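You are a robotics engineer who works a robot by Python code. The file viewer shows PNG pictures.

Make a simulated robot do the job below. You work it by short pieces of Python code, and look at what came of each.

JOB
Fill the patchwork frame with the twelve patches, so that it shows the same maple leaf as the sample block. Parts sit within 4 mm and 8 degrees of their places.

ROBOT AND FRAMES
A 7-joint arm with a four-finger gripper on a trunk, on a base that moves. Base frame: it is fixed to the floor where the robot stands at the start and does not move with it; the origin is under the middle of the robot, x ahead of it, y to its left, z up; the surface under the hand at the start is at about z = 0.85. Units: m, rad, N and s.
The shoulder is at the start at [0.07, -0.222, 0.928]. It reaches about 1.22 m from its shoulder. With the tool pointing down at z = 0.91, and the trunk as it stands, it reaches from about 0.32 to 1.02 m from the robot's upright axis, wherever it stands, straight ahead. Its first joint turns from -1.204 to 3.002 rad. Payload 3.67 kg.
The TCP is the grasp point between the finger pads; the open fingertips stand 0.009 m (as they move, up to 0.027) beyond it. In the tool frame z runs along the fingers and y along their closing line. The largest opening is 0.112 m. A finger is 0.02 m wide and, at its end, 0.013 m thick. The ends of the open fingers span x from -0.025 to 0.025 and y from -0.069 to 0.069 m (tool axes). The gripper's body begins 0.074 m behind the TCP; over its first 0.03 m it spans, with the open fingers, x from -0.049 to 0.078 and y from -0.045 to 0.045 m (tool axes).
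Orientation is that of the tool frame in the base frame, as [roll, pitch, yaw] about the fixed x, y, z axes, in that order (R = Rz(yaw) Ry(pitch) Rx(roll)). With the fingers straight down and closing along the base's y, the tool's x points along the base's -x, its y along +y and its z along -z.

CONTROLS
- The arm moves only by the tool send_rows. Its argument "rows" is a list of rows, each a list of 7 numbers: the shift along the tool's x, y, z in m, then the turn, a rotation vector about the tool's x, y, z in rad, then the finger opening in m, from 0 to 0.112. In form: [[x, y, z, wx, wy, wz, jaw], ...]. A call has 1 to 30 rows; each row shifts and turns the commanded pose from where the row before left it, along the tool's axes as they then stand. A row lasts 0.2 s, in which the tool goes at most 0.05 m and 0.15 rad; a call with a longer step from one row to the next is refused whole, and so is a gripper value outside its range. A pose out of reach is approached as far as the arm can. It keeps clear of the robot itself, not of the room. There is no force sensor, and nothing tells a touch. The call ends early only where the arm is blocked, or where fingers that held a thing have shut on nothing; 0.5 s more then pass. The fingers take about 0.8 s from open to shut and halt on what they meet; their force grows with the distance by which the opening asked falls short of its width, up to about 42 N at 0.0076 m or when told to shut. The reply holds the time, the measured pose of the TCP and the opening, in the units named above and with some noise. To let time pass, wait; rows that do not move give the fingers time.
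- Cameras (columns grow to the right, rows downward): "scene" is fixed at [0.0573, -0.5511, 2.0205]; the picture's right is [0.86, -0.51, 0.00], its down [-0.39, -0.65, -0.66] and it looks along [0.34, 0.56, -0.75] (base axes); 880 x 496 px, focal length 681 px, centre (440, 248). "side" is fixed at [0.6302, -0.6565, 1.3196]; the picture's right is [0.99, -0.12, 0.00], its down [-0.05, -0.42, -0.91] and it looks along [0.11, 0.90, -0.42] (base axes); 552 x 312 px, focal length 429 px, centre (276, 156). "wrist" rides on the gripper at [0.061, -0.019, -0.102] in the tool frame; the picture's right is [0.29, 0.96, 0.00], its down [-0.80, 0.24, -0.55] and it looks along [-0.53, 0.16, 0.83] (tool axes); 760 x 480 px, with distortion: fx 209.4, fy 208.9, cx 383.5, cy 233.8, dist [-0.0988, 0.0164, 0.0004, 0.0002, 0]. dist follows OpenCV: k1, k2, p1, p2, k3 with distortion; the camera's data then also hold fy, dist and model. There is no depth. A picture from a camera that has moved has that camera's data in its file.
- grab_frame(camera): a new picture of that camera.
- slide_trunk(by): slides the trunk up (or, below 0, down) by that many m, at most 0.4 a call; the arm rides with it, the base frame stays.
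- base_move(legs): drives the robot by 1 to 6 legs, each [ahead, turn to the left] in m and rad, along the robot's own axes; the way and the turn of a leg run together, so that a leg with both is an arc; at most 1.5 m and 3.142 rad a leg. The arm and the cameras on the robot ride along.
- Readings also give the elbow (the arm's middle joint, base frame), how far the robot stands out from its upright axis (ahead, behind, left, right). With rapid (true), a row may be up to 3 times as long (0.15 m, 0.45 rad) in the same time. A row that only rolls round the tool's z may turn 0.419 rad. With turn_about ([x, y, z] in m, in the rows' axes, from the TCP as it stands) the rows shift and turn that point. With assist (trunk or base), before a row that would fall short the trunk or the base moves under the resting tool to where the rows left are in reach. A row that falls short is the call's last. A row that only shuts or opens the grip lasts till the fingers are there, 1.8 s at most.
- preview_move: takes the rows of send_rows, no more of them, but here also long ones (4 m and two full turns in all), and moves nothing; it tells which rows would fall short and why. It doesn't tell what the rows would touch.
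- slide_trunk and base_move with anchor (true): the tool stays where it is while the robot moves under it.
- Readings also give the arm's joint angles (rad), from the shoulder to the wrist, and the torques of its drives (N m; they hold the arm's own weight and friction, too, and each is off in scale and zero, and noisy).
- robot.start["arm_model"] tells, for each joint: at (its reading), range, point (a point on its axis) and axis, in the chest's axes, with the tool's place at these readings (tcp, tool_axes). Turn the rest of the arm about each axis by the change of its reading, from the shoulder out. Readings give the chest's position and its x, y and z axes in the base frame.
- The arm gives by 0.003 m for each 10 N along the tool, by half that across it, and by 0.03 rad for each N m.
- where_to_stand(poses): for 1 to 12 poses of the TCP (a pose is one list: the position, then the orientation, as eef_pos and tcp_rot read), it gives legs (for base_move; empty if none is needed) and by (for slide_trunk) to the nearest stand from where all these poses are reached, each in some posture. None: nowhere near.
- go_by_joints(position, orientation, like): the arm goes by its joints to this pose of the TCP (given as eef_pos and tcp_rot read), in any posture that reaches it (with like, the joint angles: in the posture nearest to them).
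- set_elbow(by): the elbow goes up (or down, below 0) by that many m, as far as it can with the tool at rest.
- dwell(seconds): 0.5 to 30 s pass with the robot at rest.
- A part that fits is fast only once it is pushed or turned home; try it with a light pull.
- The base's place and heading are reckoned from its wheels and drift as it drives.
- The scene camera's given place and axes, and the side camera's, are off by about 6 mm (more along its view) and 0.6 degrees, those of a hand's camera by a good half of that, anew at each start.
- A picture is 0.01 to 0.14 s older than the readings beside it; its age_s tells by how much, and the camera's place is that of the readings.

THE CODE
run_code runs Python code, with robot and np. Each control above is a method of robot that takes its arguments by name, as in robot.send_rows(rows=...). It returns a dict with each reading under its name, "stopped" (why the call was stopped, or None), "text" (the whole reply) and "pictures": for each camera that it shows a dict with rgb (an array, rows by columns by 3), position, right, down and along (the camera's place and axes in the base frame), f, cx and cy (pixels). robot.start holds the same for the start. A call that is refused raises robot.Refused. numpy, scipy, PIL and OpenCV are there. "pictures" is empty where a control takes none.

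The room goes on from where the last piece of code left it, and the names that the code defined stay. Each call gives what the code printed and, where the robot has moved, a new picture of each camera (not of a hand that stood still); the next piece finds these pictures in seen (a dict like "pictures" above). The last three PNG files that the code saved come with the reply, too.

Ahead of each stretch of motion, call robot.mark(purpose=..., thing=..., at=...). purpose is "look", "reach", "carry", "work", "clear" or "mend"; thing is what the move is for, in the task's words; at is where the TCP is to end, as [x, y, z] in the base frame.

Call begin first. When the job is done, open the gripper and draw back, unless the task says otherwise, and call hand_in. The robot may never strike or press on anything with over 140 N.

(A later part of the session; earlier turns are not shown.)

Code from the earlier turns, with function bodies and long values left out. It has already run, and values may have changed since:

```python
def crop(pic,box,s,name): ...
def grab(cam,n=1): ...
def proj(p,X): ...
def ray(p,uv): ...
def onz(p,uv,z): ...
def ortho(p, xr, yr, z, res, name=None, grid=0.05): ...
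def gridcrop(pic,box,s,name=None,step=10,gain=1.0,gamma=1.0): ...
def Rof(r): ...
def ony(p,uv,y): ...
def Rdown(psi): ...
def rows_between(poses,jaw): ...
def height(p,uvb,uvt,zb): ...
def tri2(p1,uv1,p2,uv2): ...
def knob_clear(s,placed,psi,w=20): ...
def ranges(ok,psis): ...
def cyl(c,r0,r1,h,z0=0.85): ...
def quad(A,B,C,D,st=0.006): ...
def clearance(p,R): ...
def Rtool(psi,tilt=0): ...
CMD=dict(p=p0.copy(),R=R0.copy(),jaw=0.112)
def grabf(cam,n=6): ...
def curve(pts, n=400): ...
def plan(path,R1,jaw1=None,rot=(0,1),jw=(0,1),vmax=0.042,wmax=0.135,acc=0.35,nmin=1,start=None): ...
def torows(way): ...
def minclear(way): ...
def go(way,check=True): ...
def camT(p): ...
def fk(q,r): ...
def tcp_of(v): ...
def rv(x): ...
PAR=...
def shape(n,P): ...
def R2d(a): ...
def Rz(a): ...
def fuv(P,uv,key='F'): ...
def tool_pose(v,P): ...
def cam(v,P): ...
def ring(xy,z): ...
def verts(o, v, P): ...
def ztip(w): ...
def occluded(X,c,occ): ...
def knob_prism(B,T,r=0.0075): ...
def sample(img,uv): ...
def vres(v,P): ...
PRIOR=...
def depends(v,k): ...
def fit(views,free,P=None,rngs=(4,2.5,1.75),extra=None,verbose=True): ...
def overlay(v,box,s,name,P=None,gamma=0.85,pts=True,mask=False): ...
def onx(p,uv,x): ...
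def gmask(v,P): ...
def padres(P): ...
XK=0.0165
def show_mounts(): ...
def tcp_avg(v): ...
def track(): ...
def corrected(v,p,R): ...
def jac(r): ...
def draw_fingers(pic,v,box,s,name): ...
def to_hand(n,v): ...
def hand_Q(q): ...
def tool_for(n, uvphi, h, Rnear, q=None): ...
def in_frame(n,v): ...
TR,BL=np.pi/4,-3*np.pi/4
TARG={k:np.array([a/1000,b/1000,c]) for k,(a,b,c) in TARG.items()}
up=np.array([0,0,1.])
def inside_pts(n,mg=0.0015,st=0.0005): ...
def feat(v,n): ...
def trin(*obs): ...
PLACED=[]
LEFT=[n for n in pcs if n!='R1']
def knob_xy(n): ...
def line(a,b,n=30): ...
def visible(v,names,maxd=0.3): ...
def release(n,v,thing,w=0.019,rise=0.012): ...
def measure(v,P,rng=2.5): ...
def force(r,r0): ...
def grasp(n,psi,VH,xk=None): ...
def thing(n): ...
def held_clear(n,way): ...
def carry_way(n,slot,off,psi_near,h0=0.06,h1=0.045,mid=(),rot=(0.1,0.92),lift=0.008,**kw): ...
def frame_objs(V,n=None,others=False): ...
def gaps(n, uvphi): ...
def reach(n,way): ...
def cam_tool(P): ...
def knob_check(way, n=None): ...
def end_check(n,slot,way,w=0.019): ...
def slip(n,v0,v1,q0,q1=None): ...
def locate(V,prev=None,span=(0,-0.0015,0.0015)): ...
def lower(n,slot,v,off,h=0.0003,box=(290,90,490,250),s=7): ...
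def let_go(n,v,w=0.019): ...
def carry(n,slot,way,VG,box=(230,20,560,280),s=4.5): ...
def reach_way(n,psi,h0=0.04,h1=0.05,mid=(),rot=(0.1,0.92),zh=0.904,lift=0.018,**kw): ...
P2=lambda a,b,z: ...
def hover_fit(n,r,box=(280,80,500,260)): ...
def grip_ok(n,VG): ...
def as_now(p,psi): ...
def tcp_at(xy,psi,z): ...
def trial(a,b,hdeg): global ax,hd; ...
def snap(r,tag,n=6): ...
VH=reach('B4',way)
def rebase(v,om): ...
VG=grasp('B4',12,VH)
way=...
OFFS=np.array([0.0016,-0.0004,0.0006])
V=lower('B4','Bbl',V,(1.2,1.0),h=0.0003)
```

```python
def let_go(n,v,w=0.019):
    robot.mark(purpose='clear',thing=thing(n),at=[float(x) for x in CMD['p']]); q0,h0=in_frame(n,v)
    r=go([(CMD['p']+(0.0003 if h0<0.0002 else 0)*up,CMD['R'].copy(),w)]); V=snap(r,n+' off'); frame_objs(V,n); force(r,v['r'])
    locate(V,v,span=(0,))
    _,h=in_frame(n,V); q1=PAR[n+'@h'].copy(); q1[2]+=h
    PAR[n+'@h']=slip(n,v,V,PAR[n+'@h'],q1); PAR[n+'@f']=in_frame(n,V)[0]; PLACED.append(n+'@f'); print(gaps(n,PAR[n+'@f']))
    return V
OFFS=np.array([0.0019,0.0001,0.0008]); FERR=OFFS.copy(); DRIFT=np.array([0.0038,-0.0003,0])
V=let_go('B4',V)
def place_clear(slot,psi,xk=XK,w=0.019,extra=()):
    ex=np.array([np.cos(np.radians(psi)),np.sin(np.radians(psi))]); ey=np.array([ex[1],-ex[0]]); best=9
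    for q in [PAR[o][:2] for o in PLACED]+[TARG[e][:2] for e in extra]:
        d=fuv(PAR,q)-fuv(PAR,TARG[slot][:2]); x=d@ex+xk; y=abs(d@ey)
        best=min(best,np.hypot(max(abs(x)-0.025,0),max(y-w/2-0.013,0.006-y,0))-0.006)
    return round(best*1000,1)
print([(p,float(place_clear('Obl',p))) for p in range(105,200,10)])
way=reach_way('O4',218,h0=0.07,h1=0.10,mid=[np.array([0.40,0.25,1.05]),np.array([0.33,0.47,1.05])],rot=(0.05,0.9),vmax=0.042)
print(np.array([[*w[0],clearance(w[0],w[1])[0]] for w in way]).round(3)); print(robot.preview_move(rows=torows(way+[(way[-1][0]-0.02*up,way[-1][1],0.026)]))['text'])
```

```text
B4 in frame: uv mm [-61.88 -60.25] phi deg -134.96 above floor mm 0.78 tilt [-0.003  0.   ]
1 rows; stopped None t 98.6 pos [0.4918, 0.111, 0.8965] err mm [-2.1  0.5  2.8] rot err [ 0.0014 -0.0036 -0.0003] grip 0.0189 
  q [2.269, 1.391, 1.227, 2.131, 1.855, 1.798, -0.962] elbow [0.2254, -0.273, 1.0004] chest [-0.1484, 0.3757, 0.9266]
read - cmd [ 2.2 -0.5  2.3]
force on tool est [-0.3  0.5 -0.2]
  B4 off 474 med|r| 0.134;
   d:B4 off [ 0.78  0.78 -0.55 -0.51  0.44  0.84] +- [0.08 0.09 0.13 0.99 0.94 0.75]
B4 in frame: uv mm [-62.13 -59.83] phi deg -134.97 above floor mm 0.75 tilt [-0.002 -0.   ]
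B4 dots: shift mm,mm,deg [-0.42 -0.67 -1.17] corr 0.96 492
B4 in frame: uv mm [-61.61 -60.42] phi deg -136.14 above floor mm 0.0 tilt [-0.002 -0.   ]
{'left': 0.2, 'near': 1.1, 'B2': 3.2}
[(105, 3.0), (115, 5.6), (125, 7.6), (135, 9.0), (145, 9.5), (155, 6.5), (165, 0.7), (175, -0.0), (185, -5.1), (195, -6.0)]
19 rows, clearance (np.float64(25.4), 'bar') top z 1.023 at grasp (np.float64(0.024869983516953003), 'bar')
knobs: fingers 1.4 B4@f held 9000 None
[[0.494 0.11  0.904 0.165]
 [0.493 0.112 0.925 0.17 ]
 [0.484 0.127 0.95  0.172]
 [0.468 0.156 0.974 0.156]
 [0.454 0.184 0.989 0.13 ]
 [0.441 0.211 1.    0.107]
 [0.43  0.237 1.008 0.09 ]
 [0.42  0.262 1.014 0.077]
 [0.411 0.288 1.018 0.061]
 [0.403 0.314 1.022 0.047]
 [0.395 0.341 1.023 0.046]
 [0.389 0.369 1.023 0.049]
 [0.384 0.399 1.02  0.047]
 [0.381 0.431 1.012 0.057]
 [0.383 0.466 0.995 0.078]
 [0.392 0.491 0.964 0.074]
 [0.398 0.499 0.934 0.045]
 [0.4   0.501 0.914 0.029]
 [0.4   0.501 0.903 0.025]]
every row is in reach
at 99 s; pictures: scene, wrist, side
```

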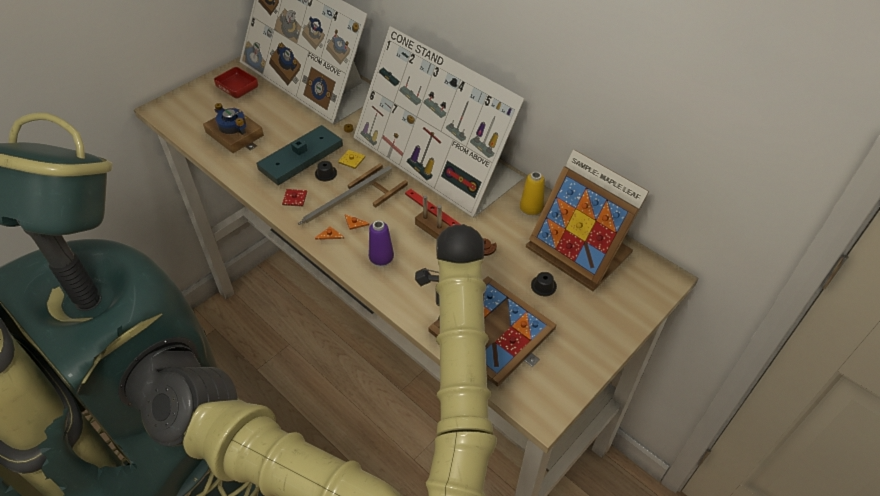

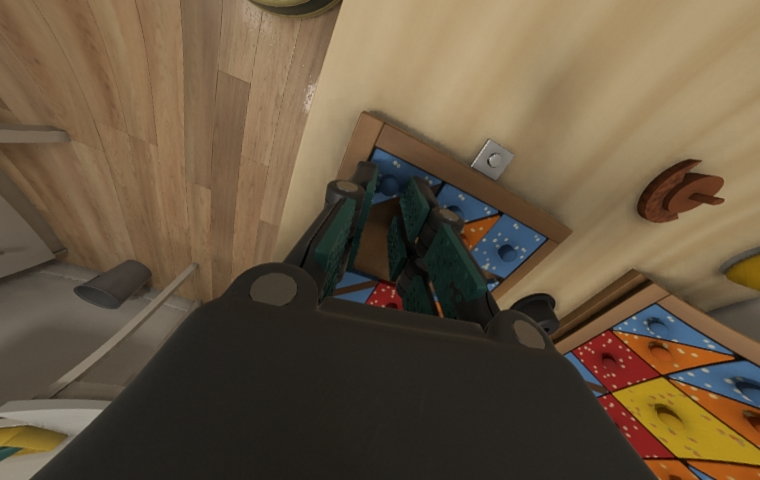

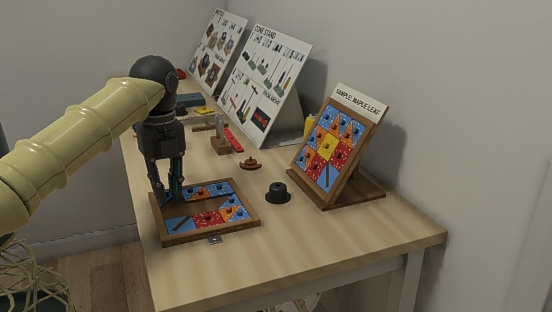

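```python
def hover_fit(n,r,box=(280,80,500,260)):
    V=snap(r,n+' hover'); V['objs']=[n]; V['skip']=[]
    PRIOR['d:'+n+' hover']=PRIOR['d:'+n+' grip']=(np.zeros(6),np.r_[0.001,0.001,0.0004,[0.0012]*3]); PRIOR.pop(n,None)
    fit([V],[n],rngs=(5,3,1.75),verbose=False)
    V['objs']=[n]+[o for o in visible(V,LEFT,0.24) if o!=n]
    fit([V],[n,'d:'+V['tag']],rngs=(3,2,1.75)); p,_=tool_pose(V,PAR); print('true-cmd',((p-CMD['p'])*1000).round(2),V['objs'])
    overlay(V,box,6,'a.png'); return V
VH=reach('O4',way)
```

```text
19 rows; stopped None t 102.8 pos [0.3995, 0.5016, 0.9052] err mm [-0.8  0.4  2. ] rot err [-0.0041 -0.0006 -0.0016] grip 0.0263 
  q [2.021, 0.644, 1.494, 2.1, 1.979, 1.566, -2.077] elbow [0.4409, 0.0238, 1.1176] chest [-0.1471, 0.3753, 0.928]
read - cmd [4.1 0.4 1.8]
  O4 hover 97 med|r| 0.142;
   O4 [ 390.75  490.7  1075.96] +- [1.01 1.01 5.27]
   d:O4 hover [ 0.    0.   -0.33  0.01 -0.02  0.  ] +- [1.   1.   0.35 1.2  1.2  1.2 ]
true-cmd [2.98 0.27 0.99] ['O4']
at 103 s; pictures: scene, wrist, side, a.png
```

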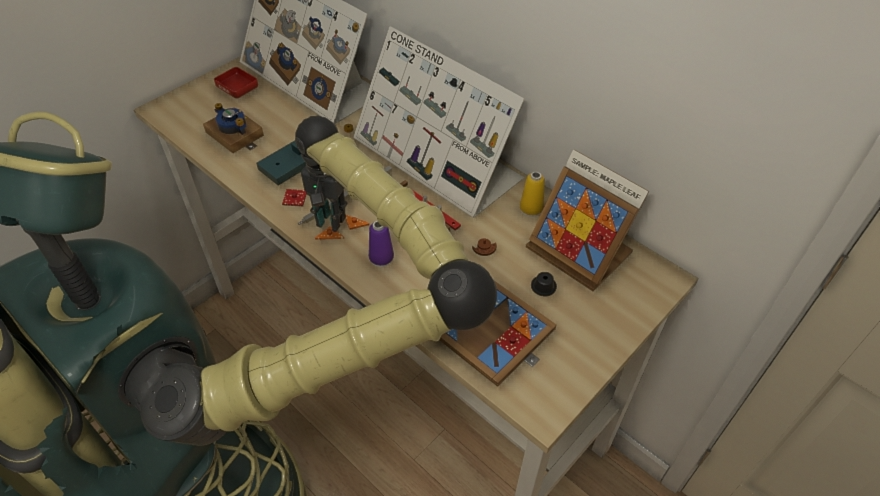

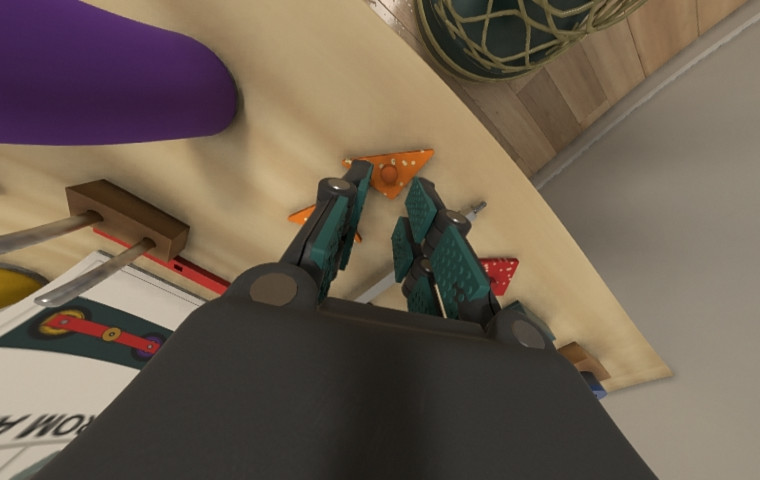

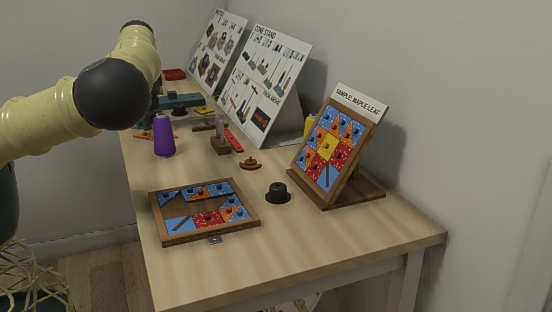

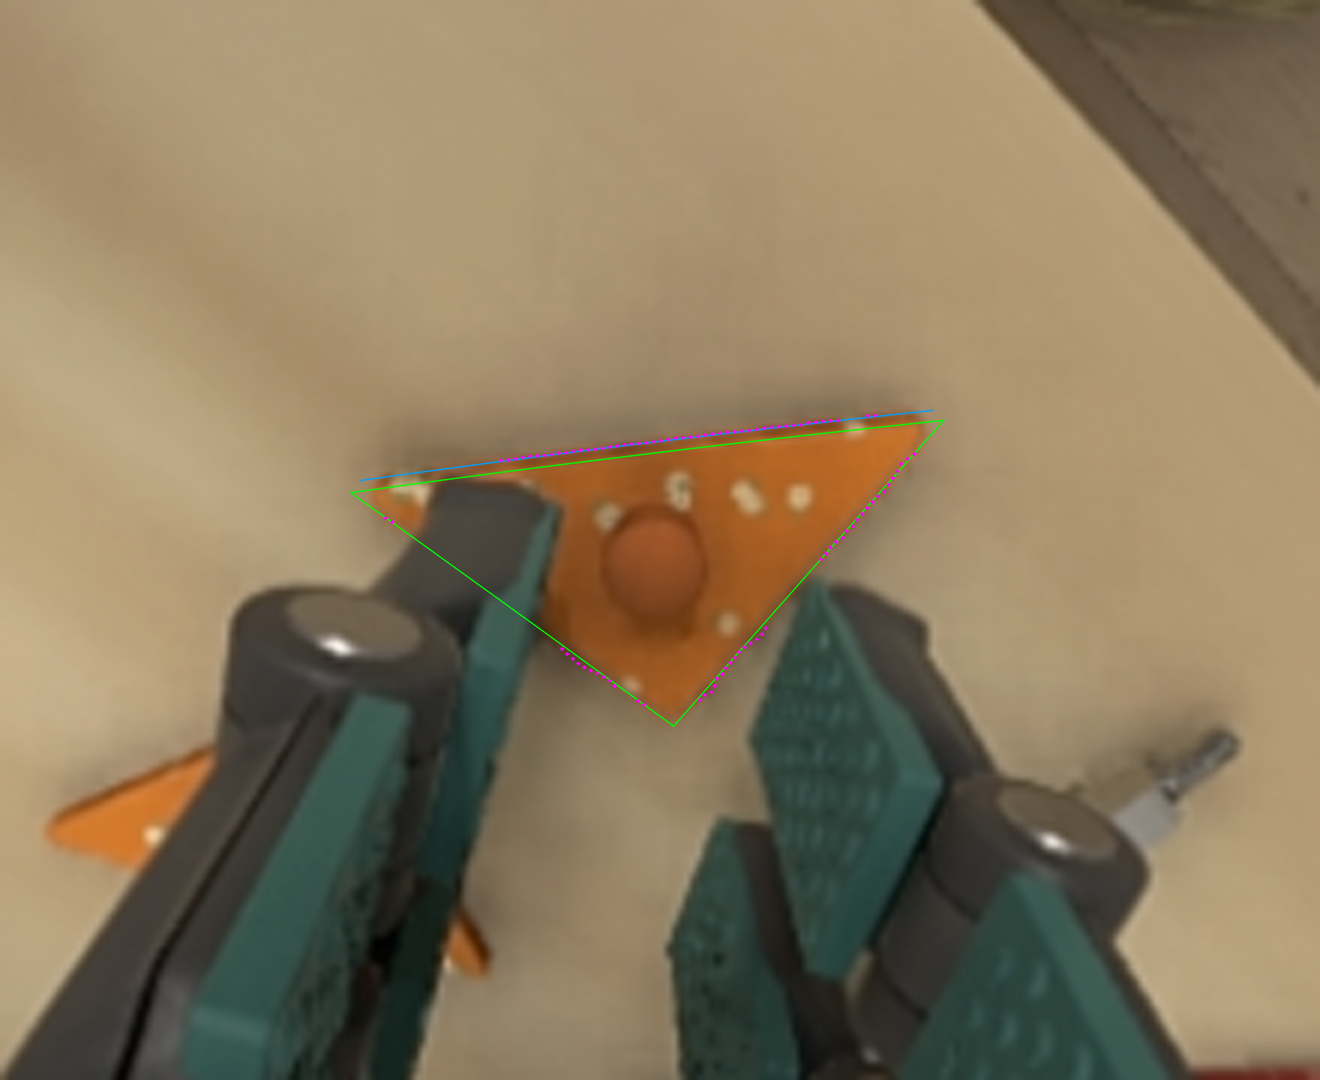

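```python
VG=grasp('O4',218,VH); grip_ok('O4',VG)
TARG['Obl']=np.array([-0.0439,-0.0436,TR-0.008]); print(gaps('O4',TARG['Obl']),gaps('O4',TARG['Obl']+[0.002,-0.0004,0]))
way=carry_way('O4','Obl',(2.0,-0.4),127,h0=0.11,h1=0.08,mid=[np.array([0.33,0.47,1.05]),np.array([0.41,0.25,1.05])],rot=(0.1,0.94))
end_check('O4','Obl',way); assert minclear(way)[0]>18 and held_clear('O4',way)[0]>15
V=carry('O4','Obl',way,VG)
```

```text
move [  0.5  -0.6 -18.6]
4 rows; stopped None t 104.6 pos [0.3998, 0.5013, 0.885] err mm [-1.   0.7  0.4] rot err [ 0.0002 -0.0004  0.0021] grip 0.0123 
  q [2.002, 0.649, 1.48, 2.117, 1.953, 1.539, -2.077] elbow [0.4464, 0.0216, 1.1065] chest [-0.1472, 0.3753, 0.928]
force on tool est [-0.2  0.5  0.3]
read - cmd [4.1 0.8 0.8]
expected [   16.63     0.1     30.69 -2731.87     4.65     0.17]
  O4 grip 76 med|r| 0.081;
   O4@h [   16.7     -0.02    30.77 -2734.67     4.58    -0.02] +- [0.13 0.18 0.31 4.9  2.58 3.47]
   d:O4 grip [ 0.    0.    0.08 -0.02  0.02  0.  ] +- [1.   1.   0.31 1.2  1.2  1.2 ]
O4 dots: shift mm,mm,deg [-0.08  0.17 -0.03] corr 0.98 579
{'left': 3.6, 'near': 3.6, 'O1': 5.1, 'B2': 1.2, 'B4': 0.6} {'left': 5.6, 'near': 3.2, 'O1': 5.5, 'B2': 1.6, 'B4': 1.7}
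19 rows; psi 126.9 clear (np.float64(25.5), 'bar') held (np.float64(51.2), 'bar') top z 1.024
knobs: fingers 8.3 B4@f held 6.3 B4@f
19 rows; stopped None t 109.2 pos [0.5179, 0.0971, 0.9115] err mm [-1.   0.9  1.8] rot err [ 0.0042 -0.0006  0.0021] grip 0.0123 
  q [2.258, 1.377, 1.248, 2.056, 1.854, 1.815, -1.236] elbow [0.2297, -0.269, 1.0066] chest [-0.147, 0.375, 0.9275]
read - cmd [ 2.8 -0.5  1.4]
O4 dots: shift mm,mm,deg [ 0.01 -0.03 -0.06] corr 0.97 703
  O4 over 662 med|r| 0.173;
   d:O4 over [ 0.61  0.45  0.55 -0.01 -0.78  0.58] +- [0.07 0.08 0.1  0.82 0.96 0.62]
  O4 over 662 med|r| 0.12;
   d:O4 over [ 0.69  0.38  0.46  0.22 -0.7   0.46] +- [0.08 0.1  0.12 0.91 0.99 0.71]
   R1@f [52.42 -0.67 -1.34] +- [0.13 0.15 4.61]
   B1@f [ 61.78  61.23 787.07] +- [0.19 0.19 4.82]
   O2@f [   44.56    44.35 -2348.25] +- [0.18 0.15 4.64]
   B3@f [ 10.05  60.42 777.36] +- [0.2 0.2 5. ]
   BS@f [-52.21  52.4   -6.66] +- [0.11 0.12 3.84]
   O1@f [-43.95   9.56 773.19] +- [0.15 0.13 4.28]
   B2@f [  -61.08    -9.03 -2358.46] +- [0.1  0.14 3.91]
   B4@f [  -61.36   -60.12 -2368.54] +- [0.1  0.1  3.22]
O4 in frame: uv mm [-41.78 -42.84] phi deg 44.62 above floor mm 17.83 tilt [-0.001 -0.004]
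{'left': 5.7, 'near': 4.4, 'O1': 4.3, 'B2': 0.5, 'B4': 2.4}
at 109 s; pictures: scene, wrist, side, b.png, a.png
```

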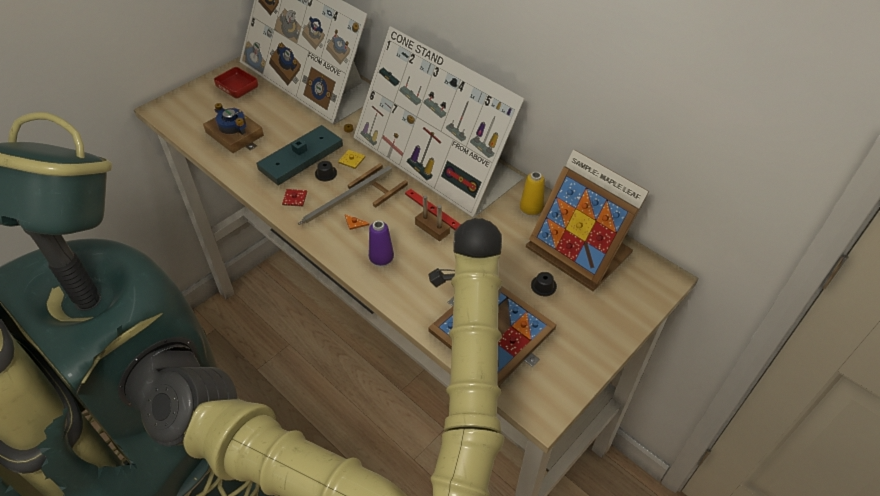

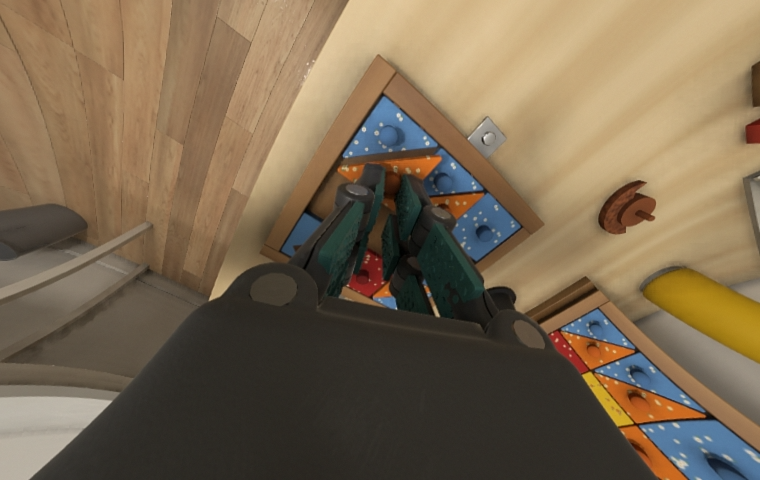

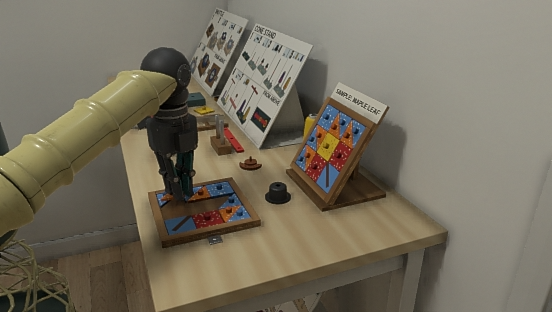

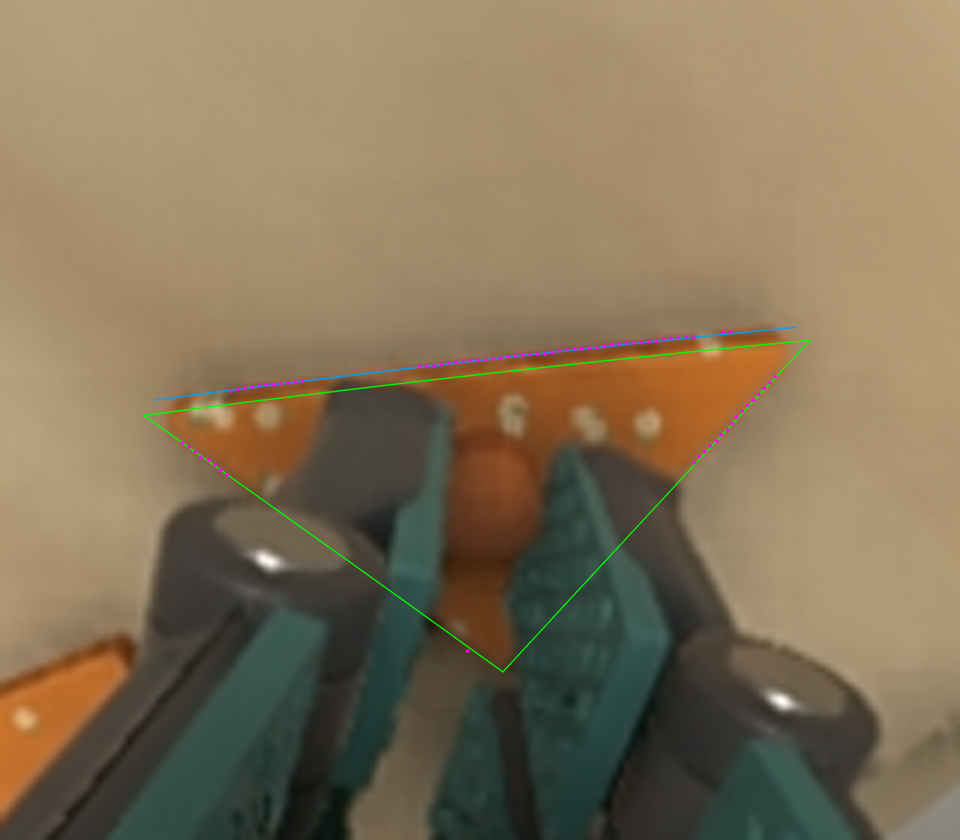

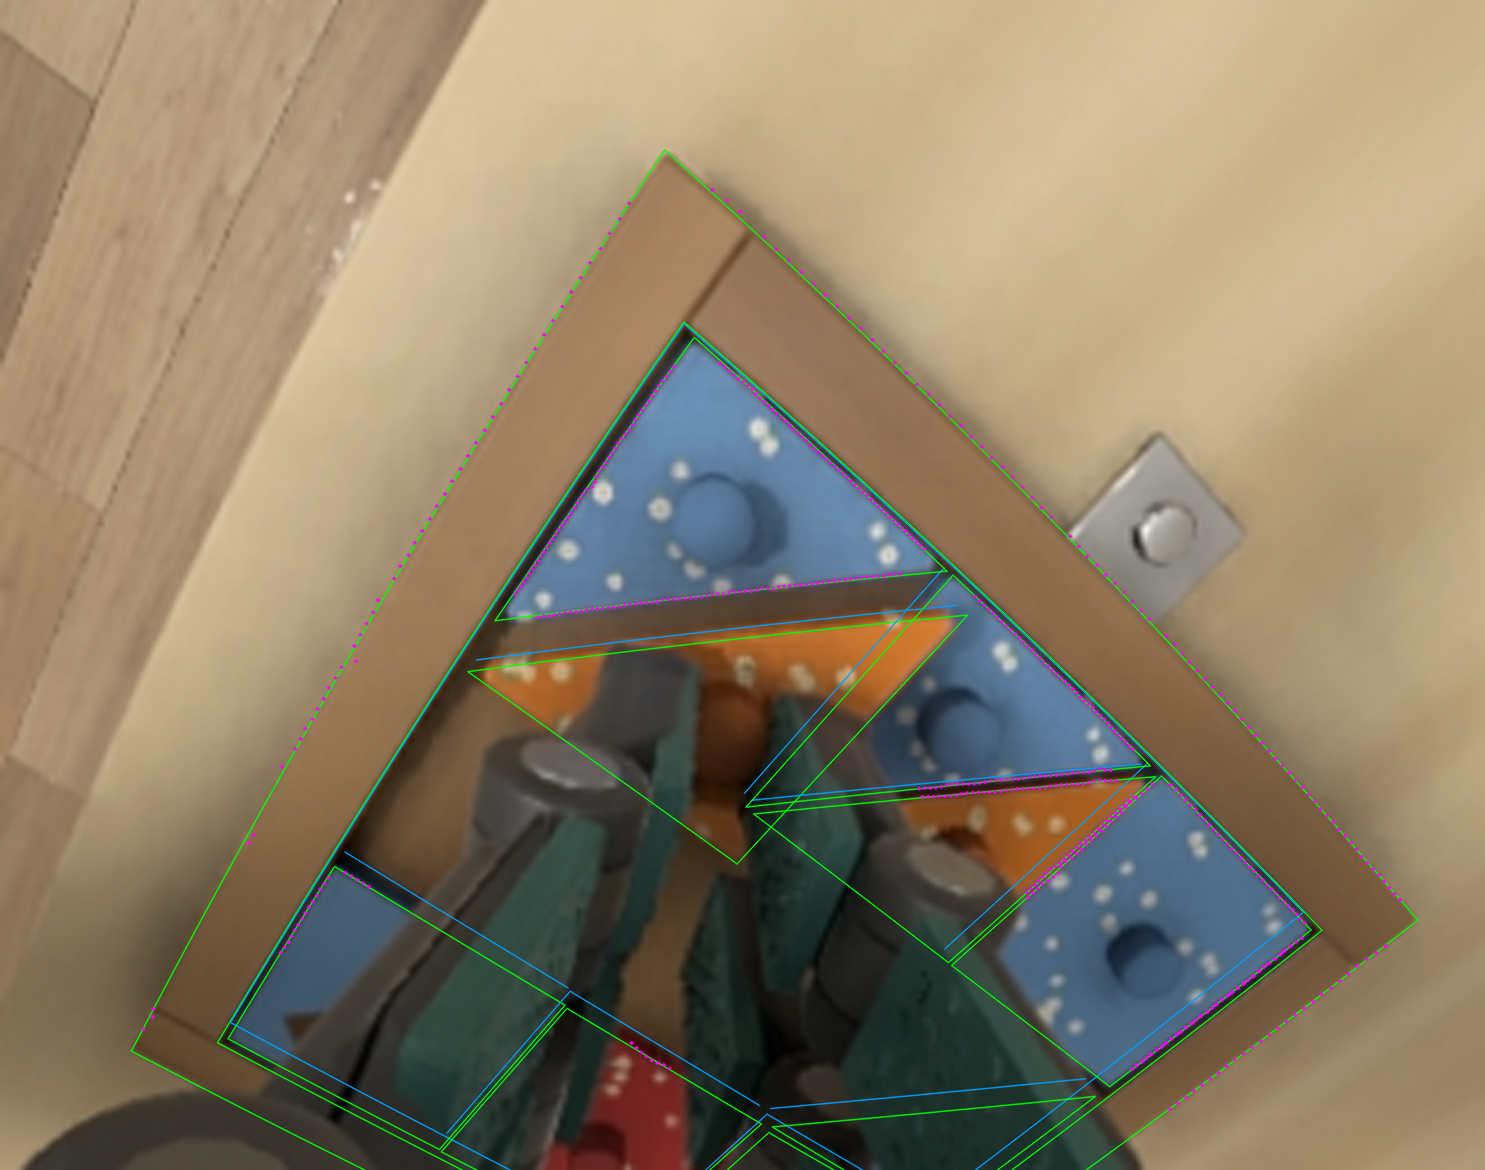

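```python
TARG['Obl']=np.array([-0.0439,-0.0436,TR-0.006])
V=lower('O4','Obl',V,(2.6,-0.6),h=0.0003)
```

```text
gaps on entry {'near': 3.1, 'O1': 5.7, 'B2': 1.8, 'B4': 1.8} at end {'left': 3.5, 'near': 3.7, 'O1': 5.1, 'B2': 1.2, 'B4': 0.4}
4 rows; stopped None t 110.6 pos [0.5176, 0.0988, 0.8934] err mm [-0.   0.7  1.2] rot err [-0.0031 -0.0028 -0.0005] grip 0.0123 
  q [2.244, 1.384, 1.232, 2.075, 1.827, 1.794, -1.23] elbow [0.2278, -0.2686, 0.9984] chest [-0.1471, 0.375, 0.9275]
read - cmd [ 3.9 -0.9  1.7]
force on tool est [ 0.1 -0.   1.1]
O4 dots: shift mm,mm,deg [ 0.01  0.05 -0.08] corr 0.99 703
  O4 set 577 med|r| 0.122;
   d:O4 set [ 0.8   0.61  0.38  0.43 -1.4   1.71] +- [0.05 0.06 0.1  0.99 0.96 0.62]
O4 in frame: uv mm [-43.5 -42.9] phi deg 44.58 above floor mm 0.22 tilt [-0.003  0.007]
{'left': 3.9, 'near': 4.3, 'O1': 4.4, 'B2': 0.5, 'B4': 1.2}
at 111 s; pictures: scene, wrist, side, a.png
```

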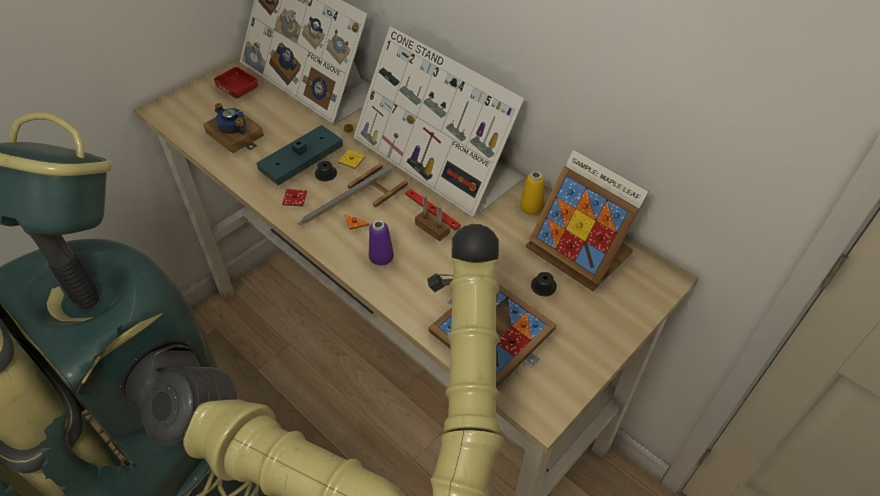

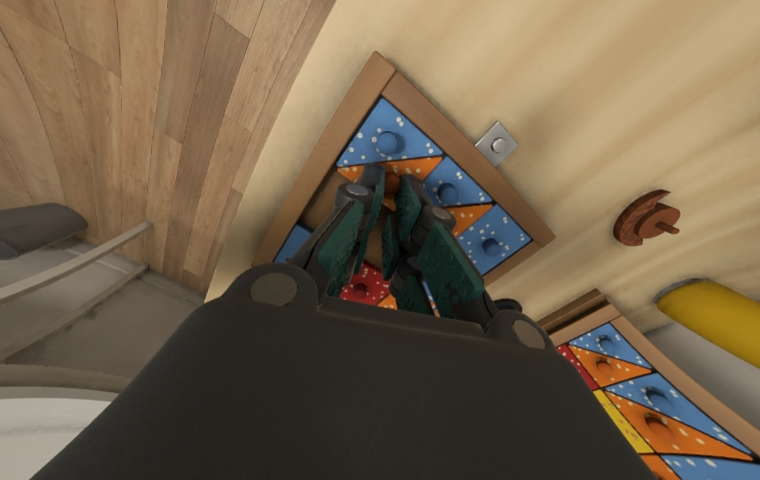

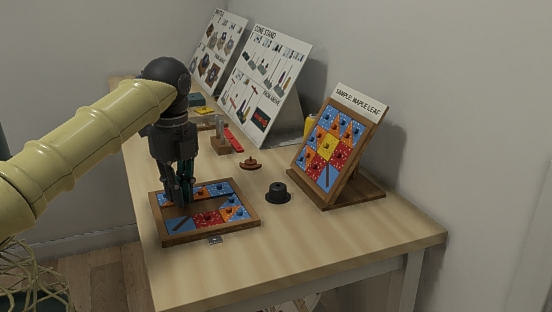

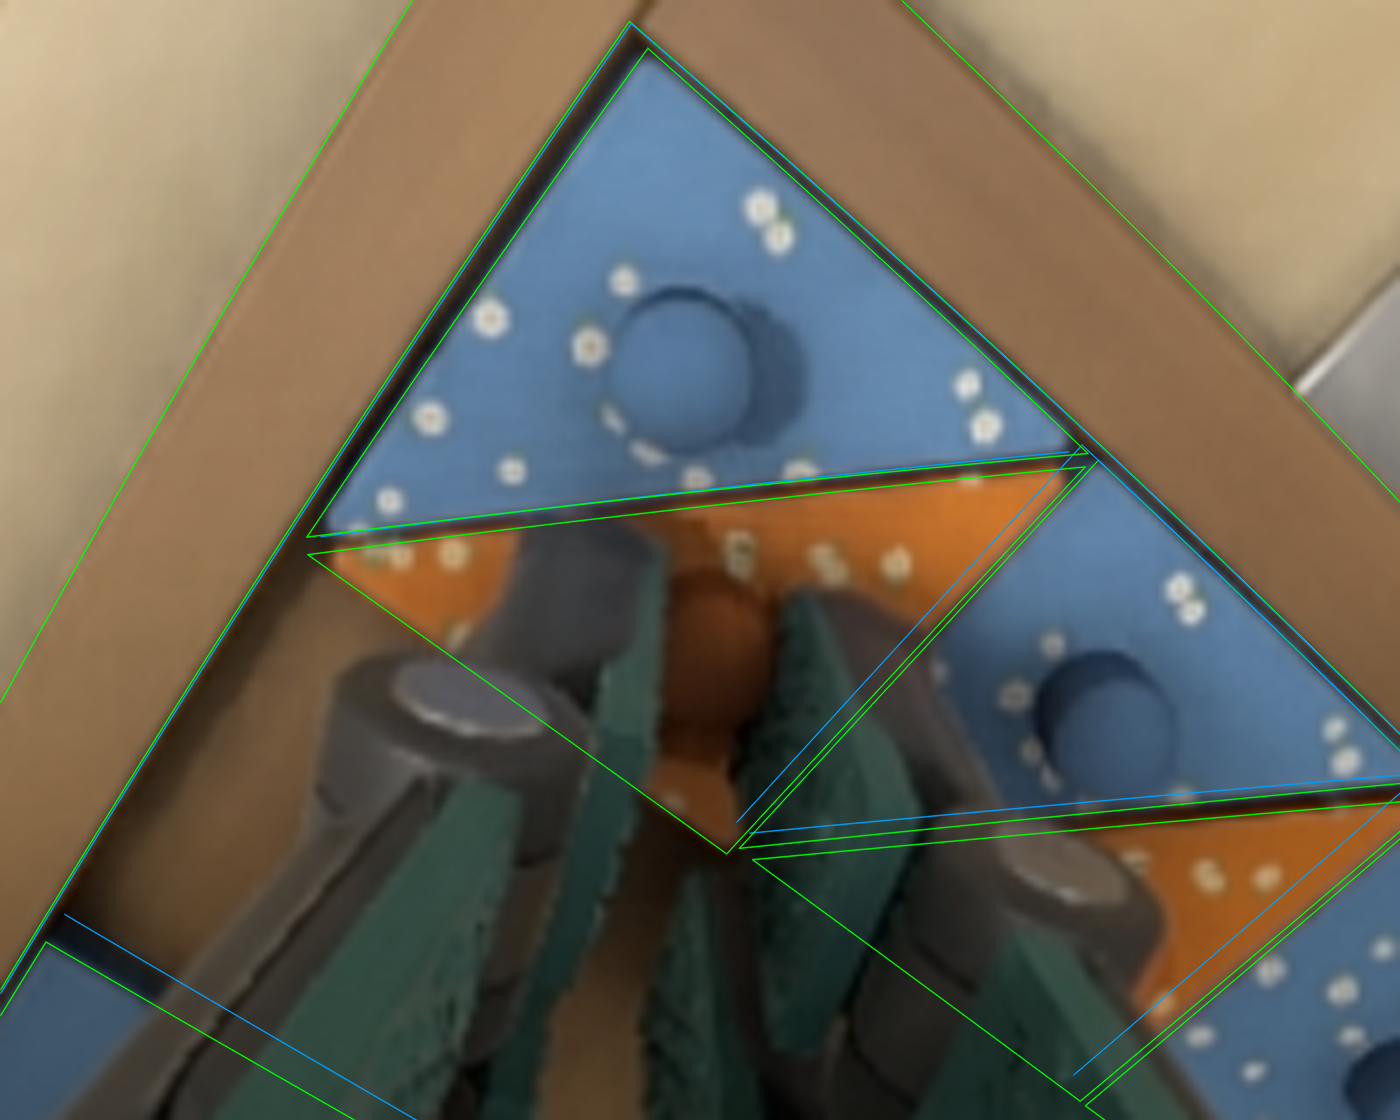

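```python
V=let_go('O4',V)
print([(p,float(place_clear('Rb',p))) for p in range(15,170,15)])
OFFS=np.array([0.0020,0.0003,0.0010]); FERR=np.array([0.0030,0.0002,0.0013])
way=reach_way('R2',100,h0=0.08,h1=0.08,mid=[np.array([0.40,0.25,1.07]),np.array([0.34,0.50,1.03])],vmax=0.042)
assert minclear(way)[0]>20
VH=reach('R2',way)
```

```text
O4 in frame: uv mm [-43.5 -42.9] phi deg 44.58 above floor mm 0.22 tilt [-0.003  0.007]
1 rows; stopped None t 111.4 pos [0.5171, 0.0987, 0.8929] err mm [-0.5  0.6  0.7] rot err [-0.0017 -0.003   0.0005] grip 0.0191 
  q [2.244, 1.384, 1.23, 2.075, 1.827, 1.794, -1.23] elbow [0.2273, -0.2701, 1.001] chest [-0.1471, 0.375, 0.9275]
read - cmd [ 3.4 -0.5  0.6]
force on tool est [-0.4  0.5 -0.6]
  O4 off 594 med|r| 0.126;
   d:O4 off [ 0.45  0.29  0.32  0.28 -1.13  0.67] +- [0.06 0.06 0.1  0.94 0.95 0.64]
O4 in frame: uv mm [-43.61 -43.54] phi deg 44.59 above floor mm -0.34 tilt [-0.003  0.006]
O4 dots: shift mm,mm,deg [-0.12  0.38  0.08] corr 0.94 591
O4 in frame: uv mm [-43.64 -43.14] phi deg 44.67 above floor mm 0.0 tilt [-0.003  0.006]
{'left': 3.8, 'near': 4.1, 'O1': 4.6, 'B2': 0.8, 'B4': 0.9}
[(15, 15.2), (30, 14.9), (45, 17.8), (60, 22.8), (75, 27.9), (90, 30.2), (105, 25.7), (120, 20.6), (135, 19.9), (150, 15.8), (165, 14.6)]
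19 rows, clearance (np.float64(29.8), 'bar') top z 1.022 at grasp (np.float64(0.029455957515909213), 'bar')
knobs: fingers 0.5 O4@f held 9000 None
19 rows; stopped None t 115.7 pos [0.3677, 0.629, 0.9031] err mm [-1.2  1.7  0.1] rot err [-0.0009 -0.0008  0.0027] grip 0.0261 
  q [2.201, 0.354, 1.3, 1.951, 2.117, 1.346, -0.009] elbow [0.4153, 0.1553, 1.2176] chest [-0.1486, 0.3758, 0.9283]
read - cmd [2.2 1.1 0.9]
  R2 hover 101 med|r| 0.076;
   R2 [368.38 643.5  949.3 ] +- [1.  1.  3.6]
   d:R2 hover [-0.    0.    0.1  -0.03 -0.04 -0.  ] +- [1.   1.   0.25 1.2  1.2  1.2 ]
true-cmd [2.08 0.7  1.06] ['R2']
at 116 s; pictures: scene, wrist, side, a.png
```

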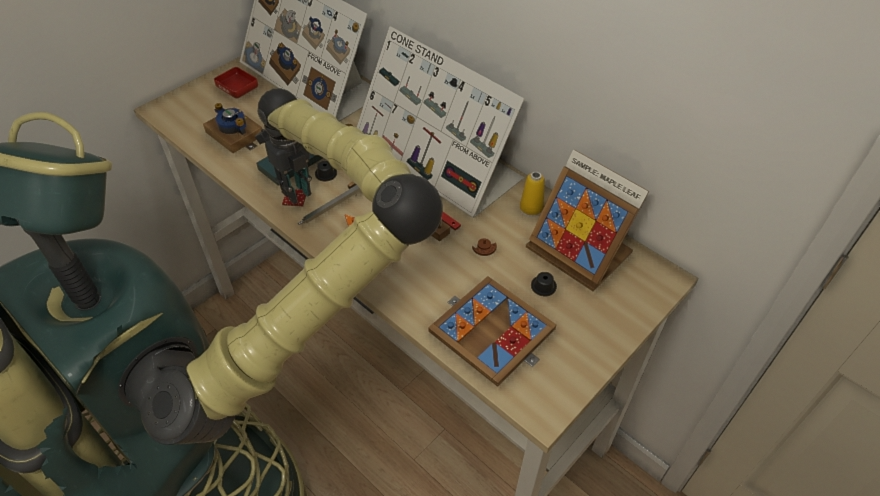

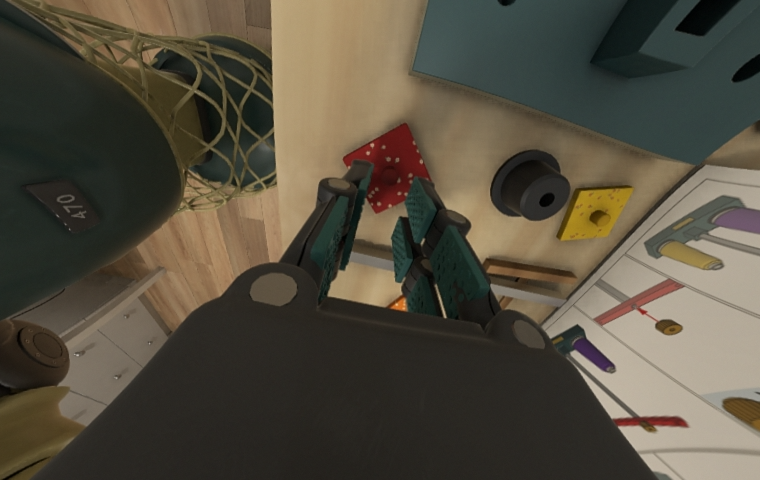

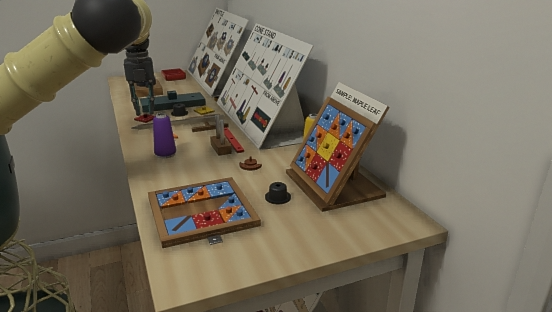

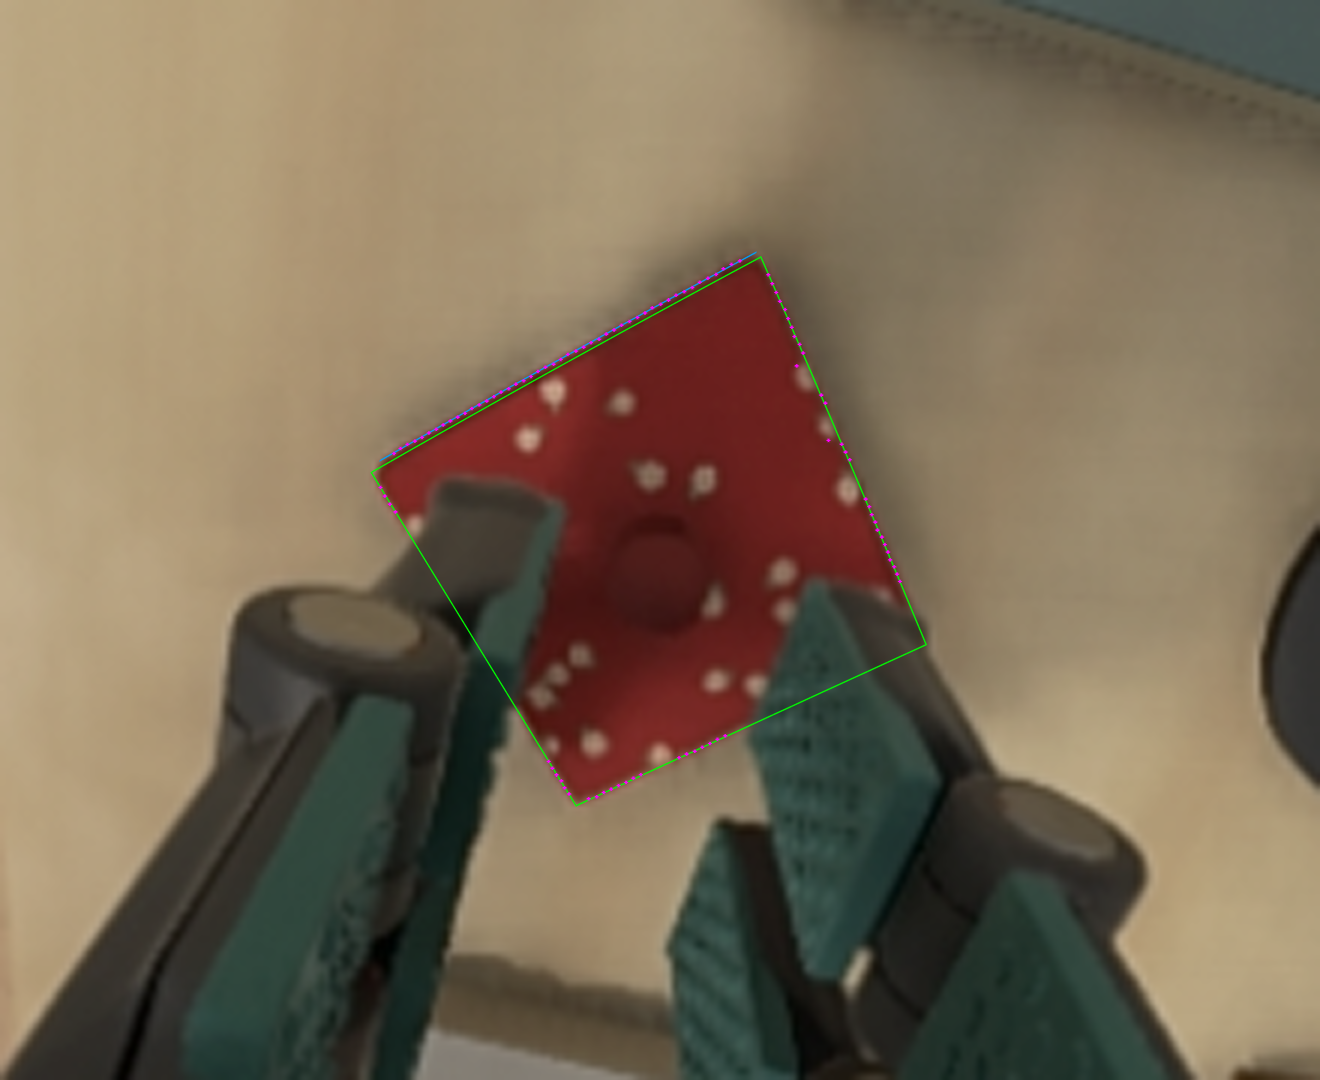

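```python
VG=grasp('R2',100,VH); grip_ok('R2',VG)
TARG['Rb']=np.array([-0.0002,-0.0526,-0.002]); print(gaps('R2',TARG['Rb']))
way=carry_way('R2','Rb',(0,1.3),61,h0=0.09,h1=0.08,mid=[np.array([0.35,0.50,1.05]),np.array([0.41,0.25,1.07])],rot=(0.1,0.94))
end_check('R2','Rb',way); assert minclear(way)[0]>18 and held_clear('R2',way)[0]>15
V=carry('R2','Rb',way,VG)
```

```text
move [  0.2  -0.8 -18.4]
4 rows; stopped None t 117.1 pos [0.3693, 0.6268, 0.8866] err mm [0.1 0.3 2. ] rot err [-0.0018  0.0021  0.0041] grip 0.0119 
  q [2.185, 0.354, 1.285, 1.967, 2.094, 1.323, 0.0] elbow [0.4218, 0.1589, 1.2085] chest [-0.1486, 0.3759, 0.9283]
force on tool est [ 0.2  0.2 -0.2]
read - cmd [ 3.2 -0.8  1.4]
expected [  17.55    0.1    31.01 -797.09   -1.89    0.45]
  R2 grip 106 med|r| 0.075;
   R2@h [  17.      0.16   31.31 -797.89   -1.76    0.63] +- [0.08 0.07 0.24 3.24 2.27 2.29]
   d:R2 grip [ 0.    0.    0.29 -0.01 -0.04  0.  ] +- [1.   1.   0.24 1.2  1.19 1.2 ]
R2 dots: shift mm,mm,deg [-0.04 -0.    0.05] corr 0.98 2350
{'near': 0.8, 'stem': 1.4, 'R1': 1.9, 'B2': 5.2, 'B4': 4.6, 'O4': 1.5}
22 rows; psi 61.2 clear (np.float64(27.8), 'bar') held (np.float64(32.3), 'teal') top z 1.027
knobs: fingers 23.6 O4@f held 11.6 O4@f
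22 rows; stopped None t 122.0 pos [0.5022, 0.0535, 0.9118] err mm [-1.7  0.9  2. ] rot err [0.0064 0.002  0.0053] grip 0.0119 
  q [2.468, 1.454, 1.058, 2.068, 1.845, 1.854, -0.159] elbow [0.192, -0.2856, 0.9892] chest [-0.1474, 0.3765, 0.929]
read - cmd [1.4 0.2 1.4]
R2 dots: shift mm,mm,deg [-0.01  0.03  0.02] corr 0.99 2750
  R2 over 1794 med|r| 0.144;
   d:R2 over [ 1.13  0.22  0.57 -0.88 -0.13  0.73] +- [0.06 0.06 0.08 0.74 0.7  0.39]
  R2 over 1793 med|r| 0.109;
   d:R2 over [ 1.04  0.21  0.56 -0.77 -0.4   0.52] +- [0.08 0.08 0.1  0.88 0.82 0.56]
   R1@f [52.34 -0.7  -1.8 ] +- [0.1  0.09 3.47]
   B1@f [ 61.78  61.1  785.87] +- [0.12 0.11 3.64]
   O2@f [   44.6     44.31 -2350.19] +- [0.1  0.1  3.43]
   B3@f [ 10.19  60.4  777.17] +- [0.1  0.09 3.14]
   BS@f [-52.19  52.33  -8.28] +- [0.09 0.08 2.98]
   O1@f [-43.87   9.56 771.51] +- [0.08 0.08 2.95]
   B2@f [  -61.1     -9.12 -2357.21] +- [0.07 0.08 2.84]
   B4@f [  -61.34   -60.14 -2364.14] +- [0.08 0.09 2.85]
   O4@f [-43.73 -43.31 779.69] +- [0.08 0.08 2.95]
R2 in frame: uv mm [ -0.74 -51.53] phi deg 0.13 above floor mm 17.54 tilt [ 0.001 -0.005]
{'near': 1.9, 'stem': 2.0, 'R1': 2.5, 'O1': 5.2, 'B2': 4.2, 'B4': 4.1, 'O4': 0.9}
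at 122 s; pictures: scene, wrist, side, b.png, a.png
```

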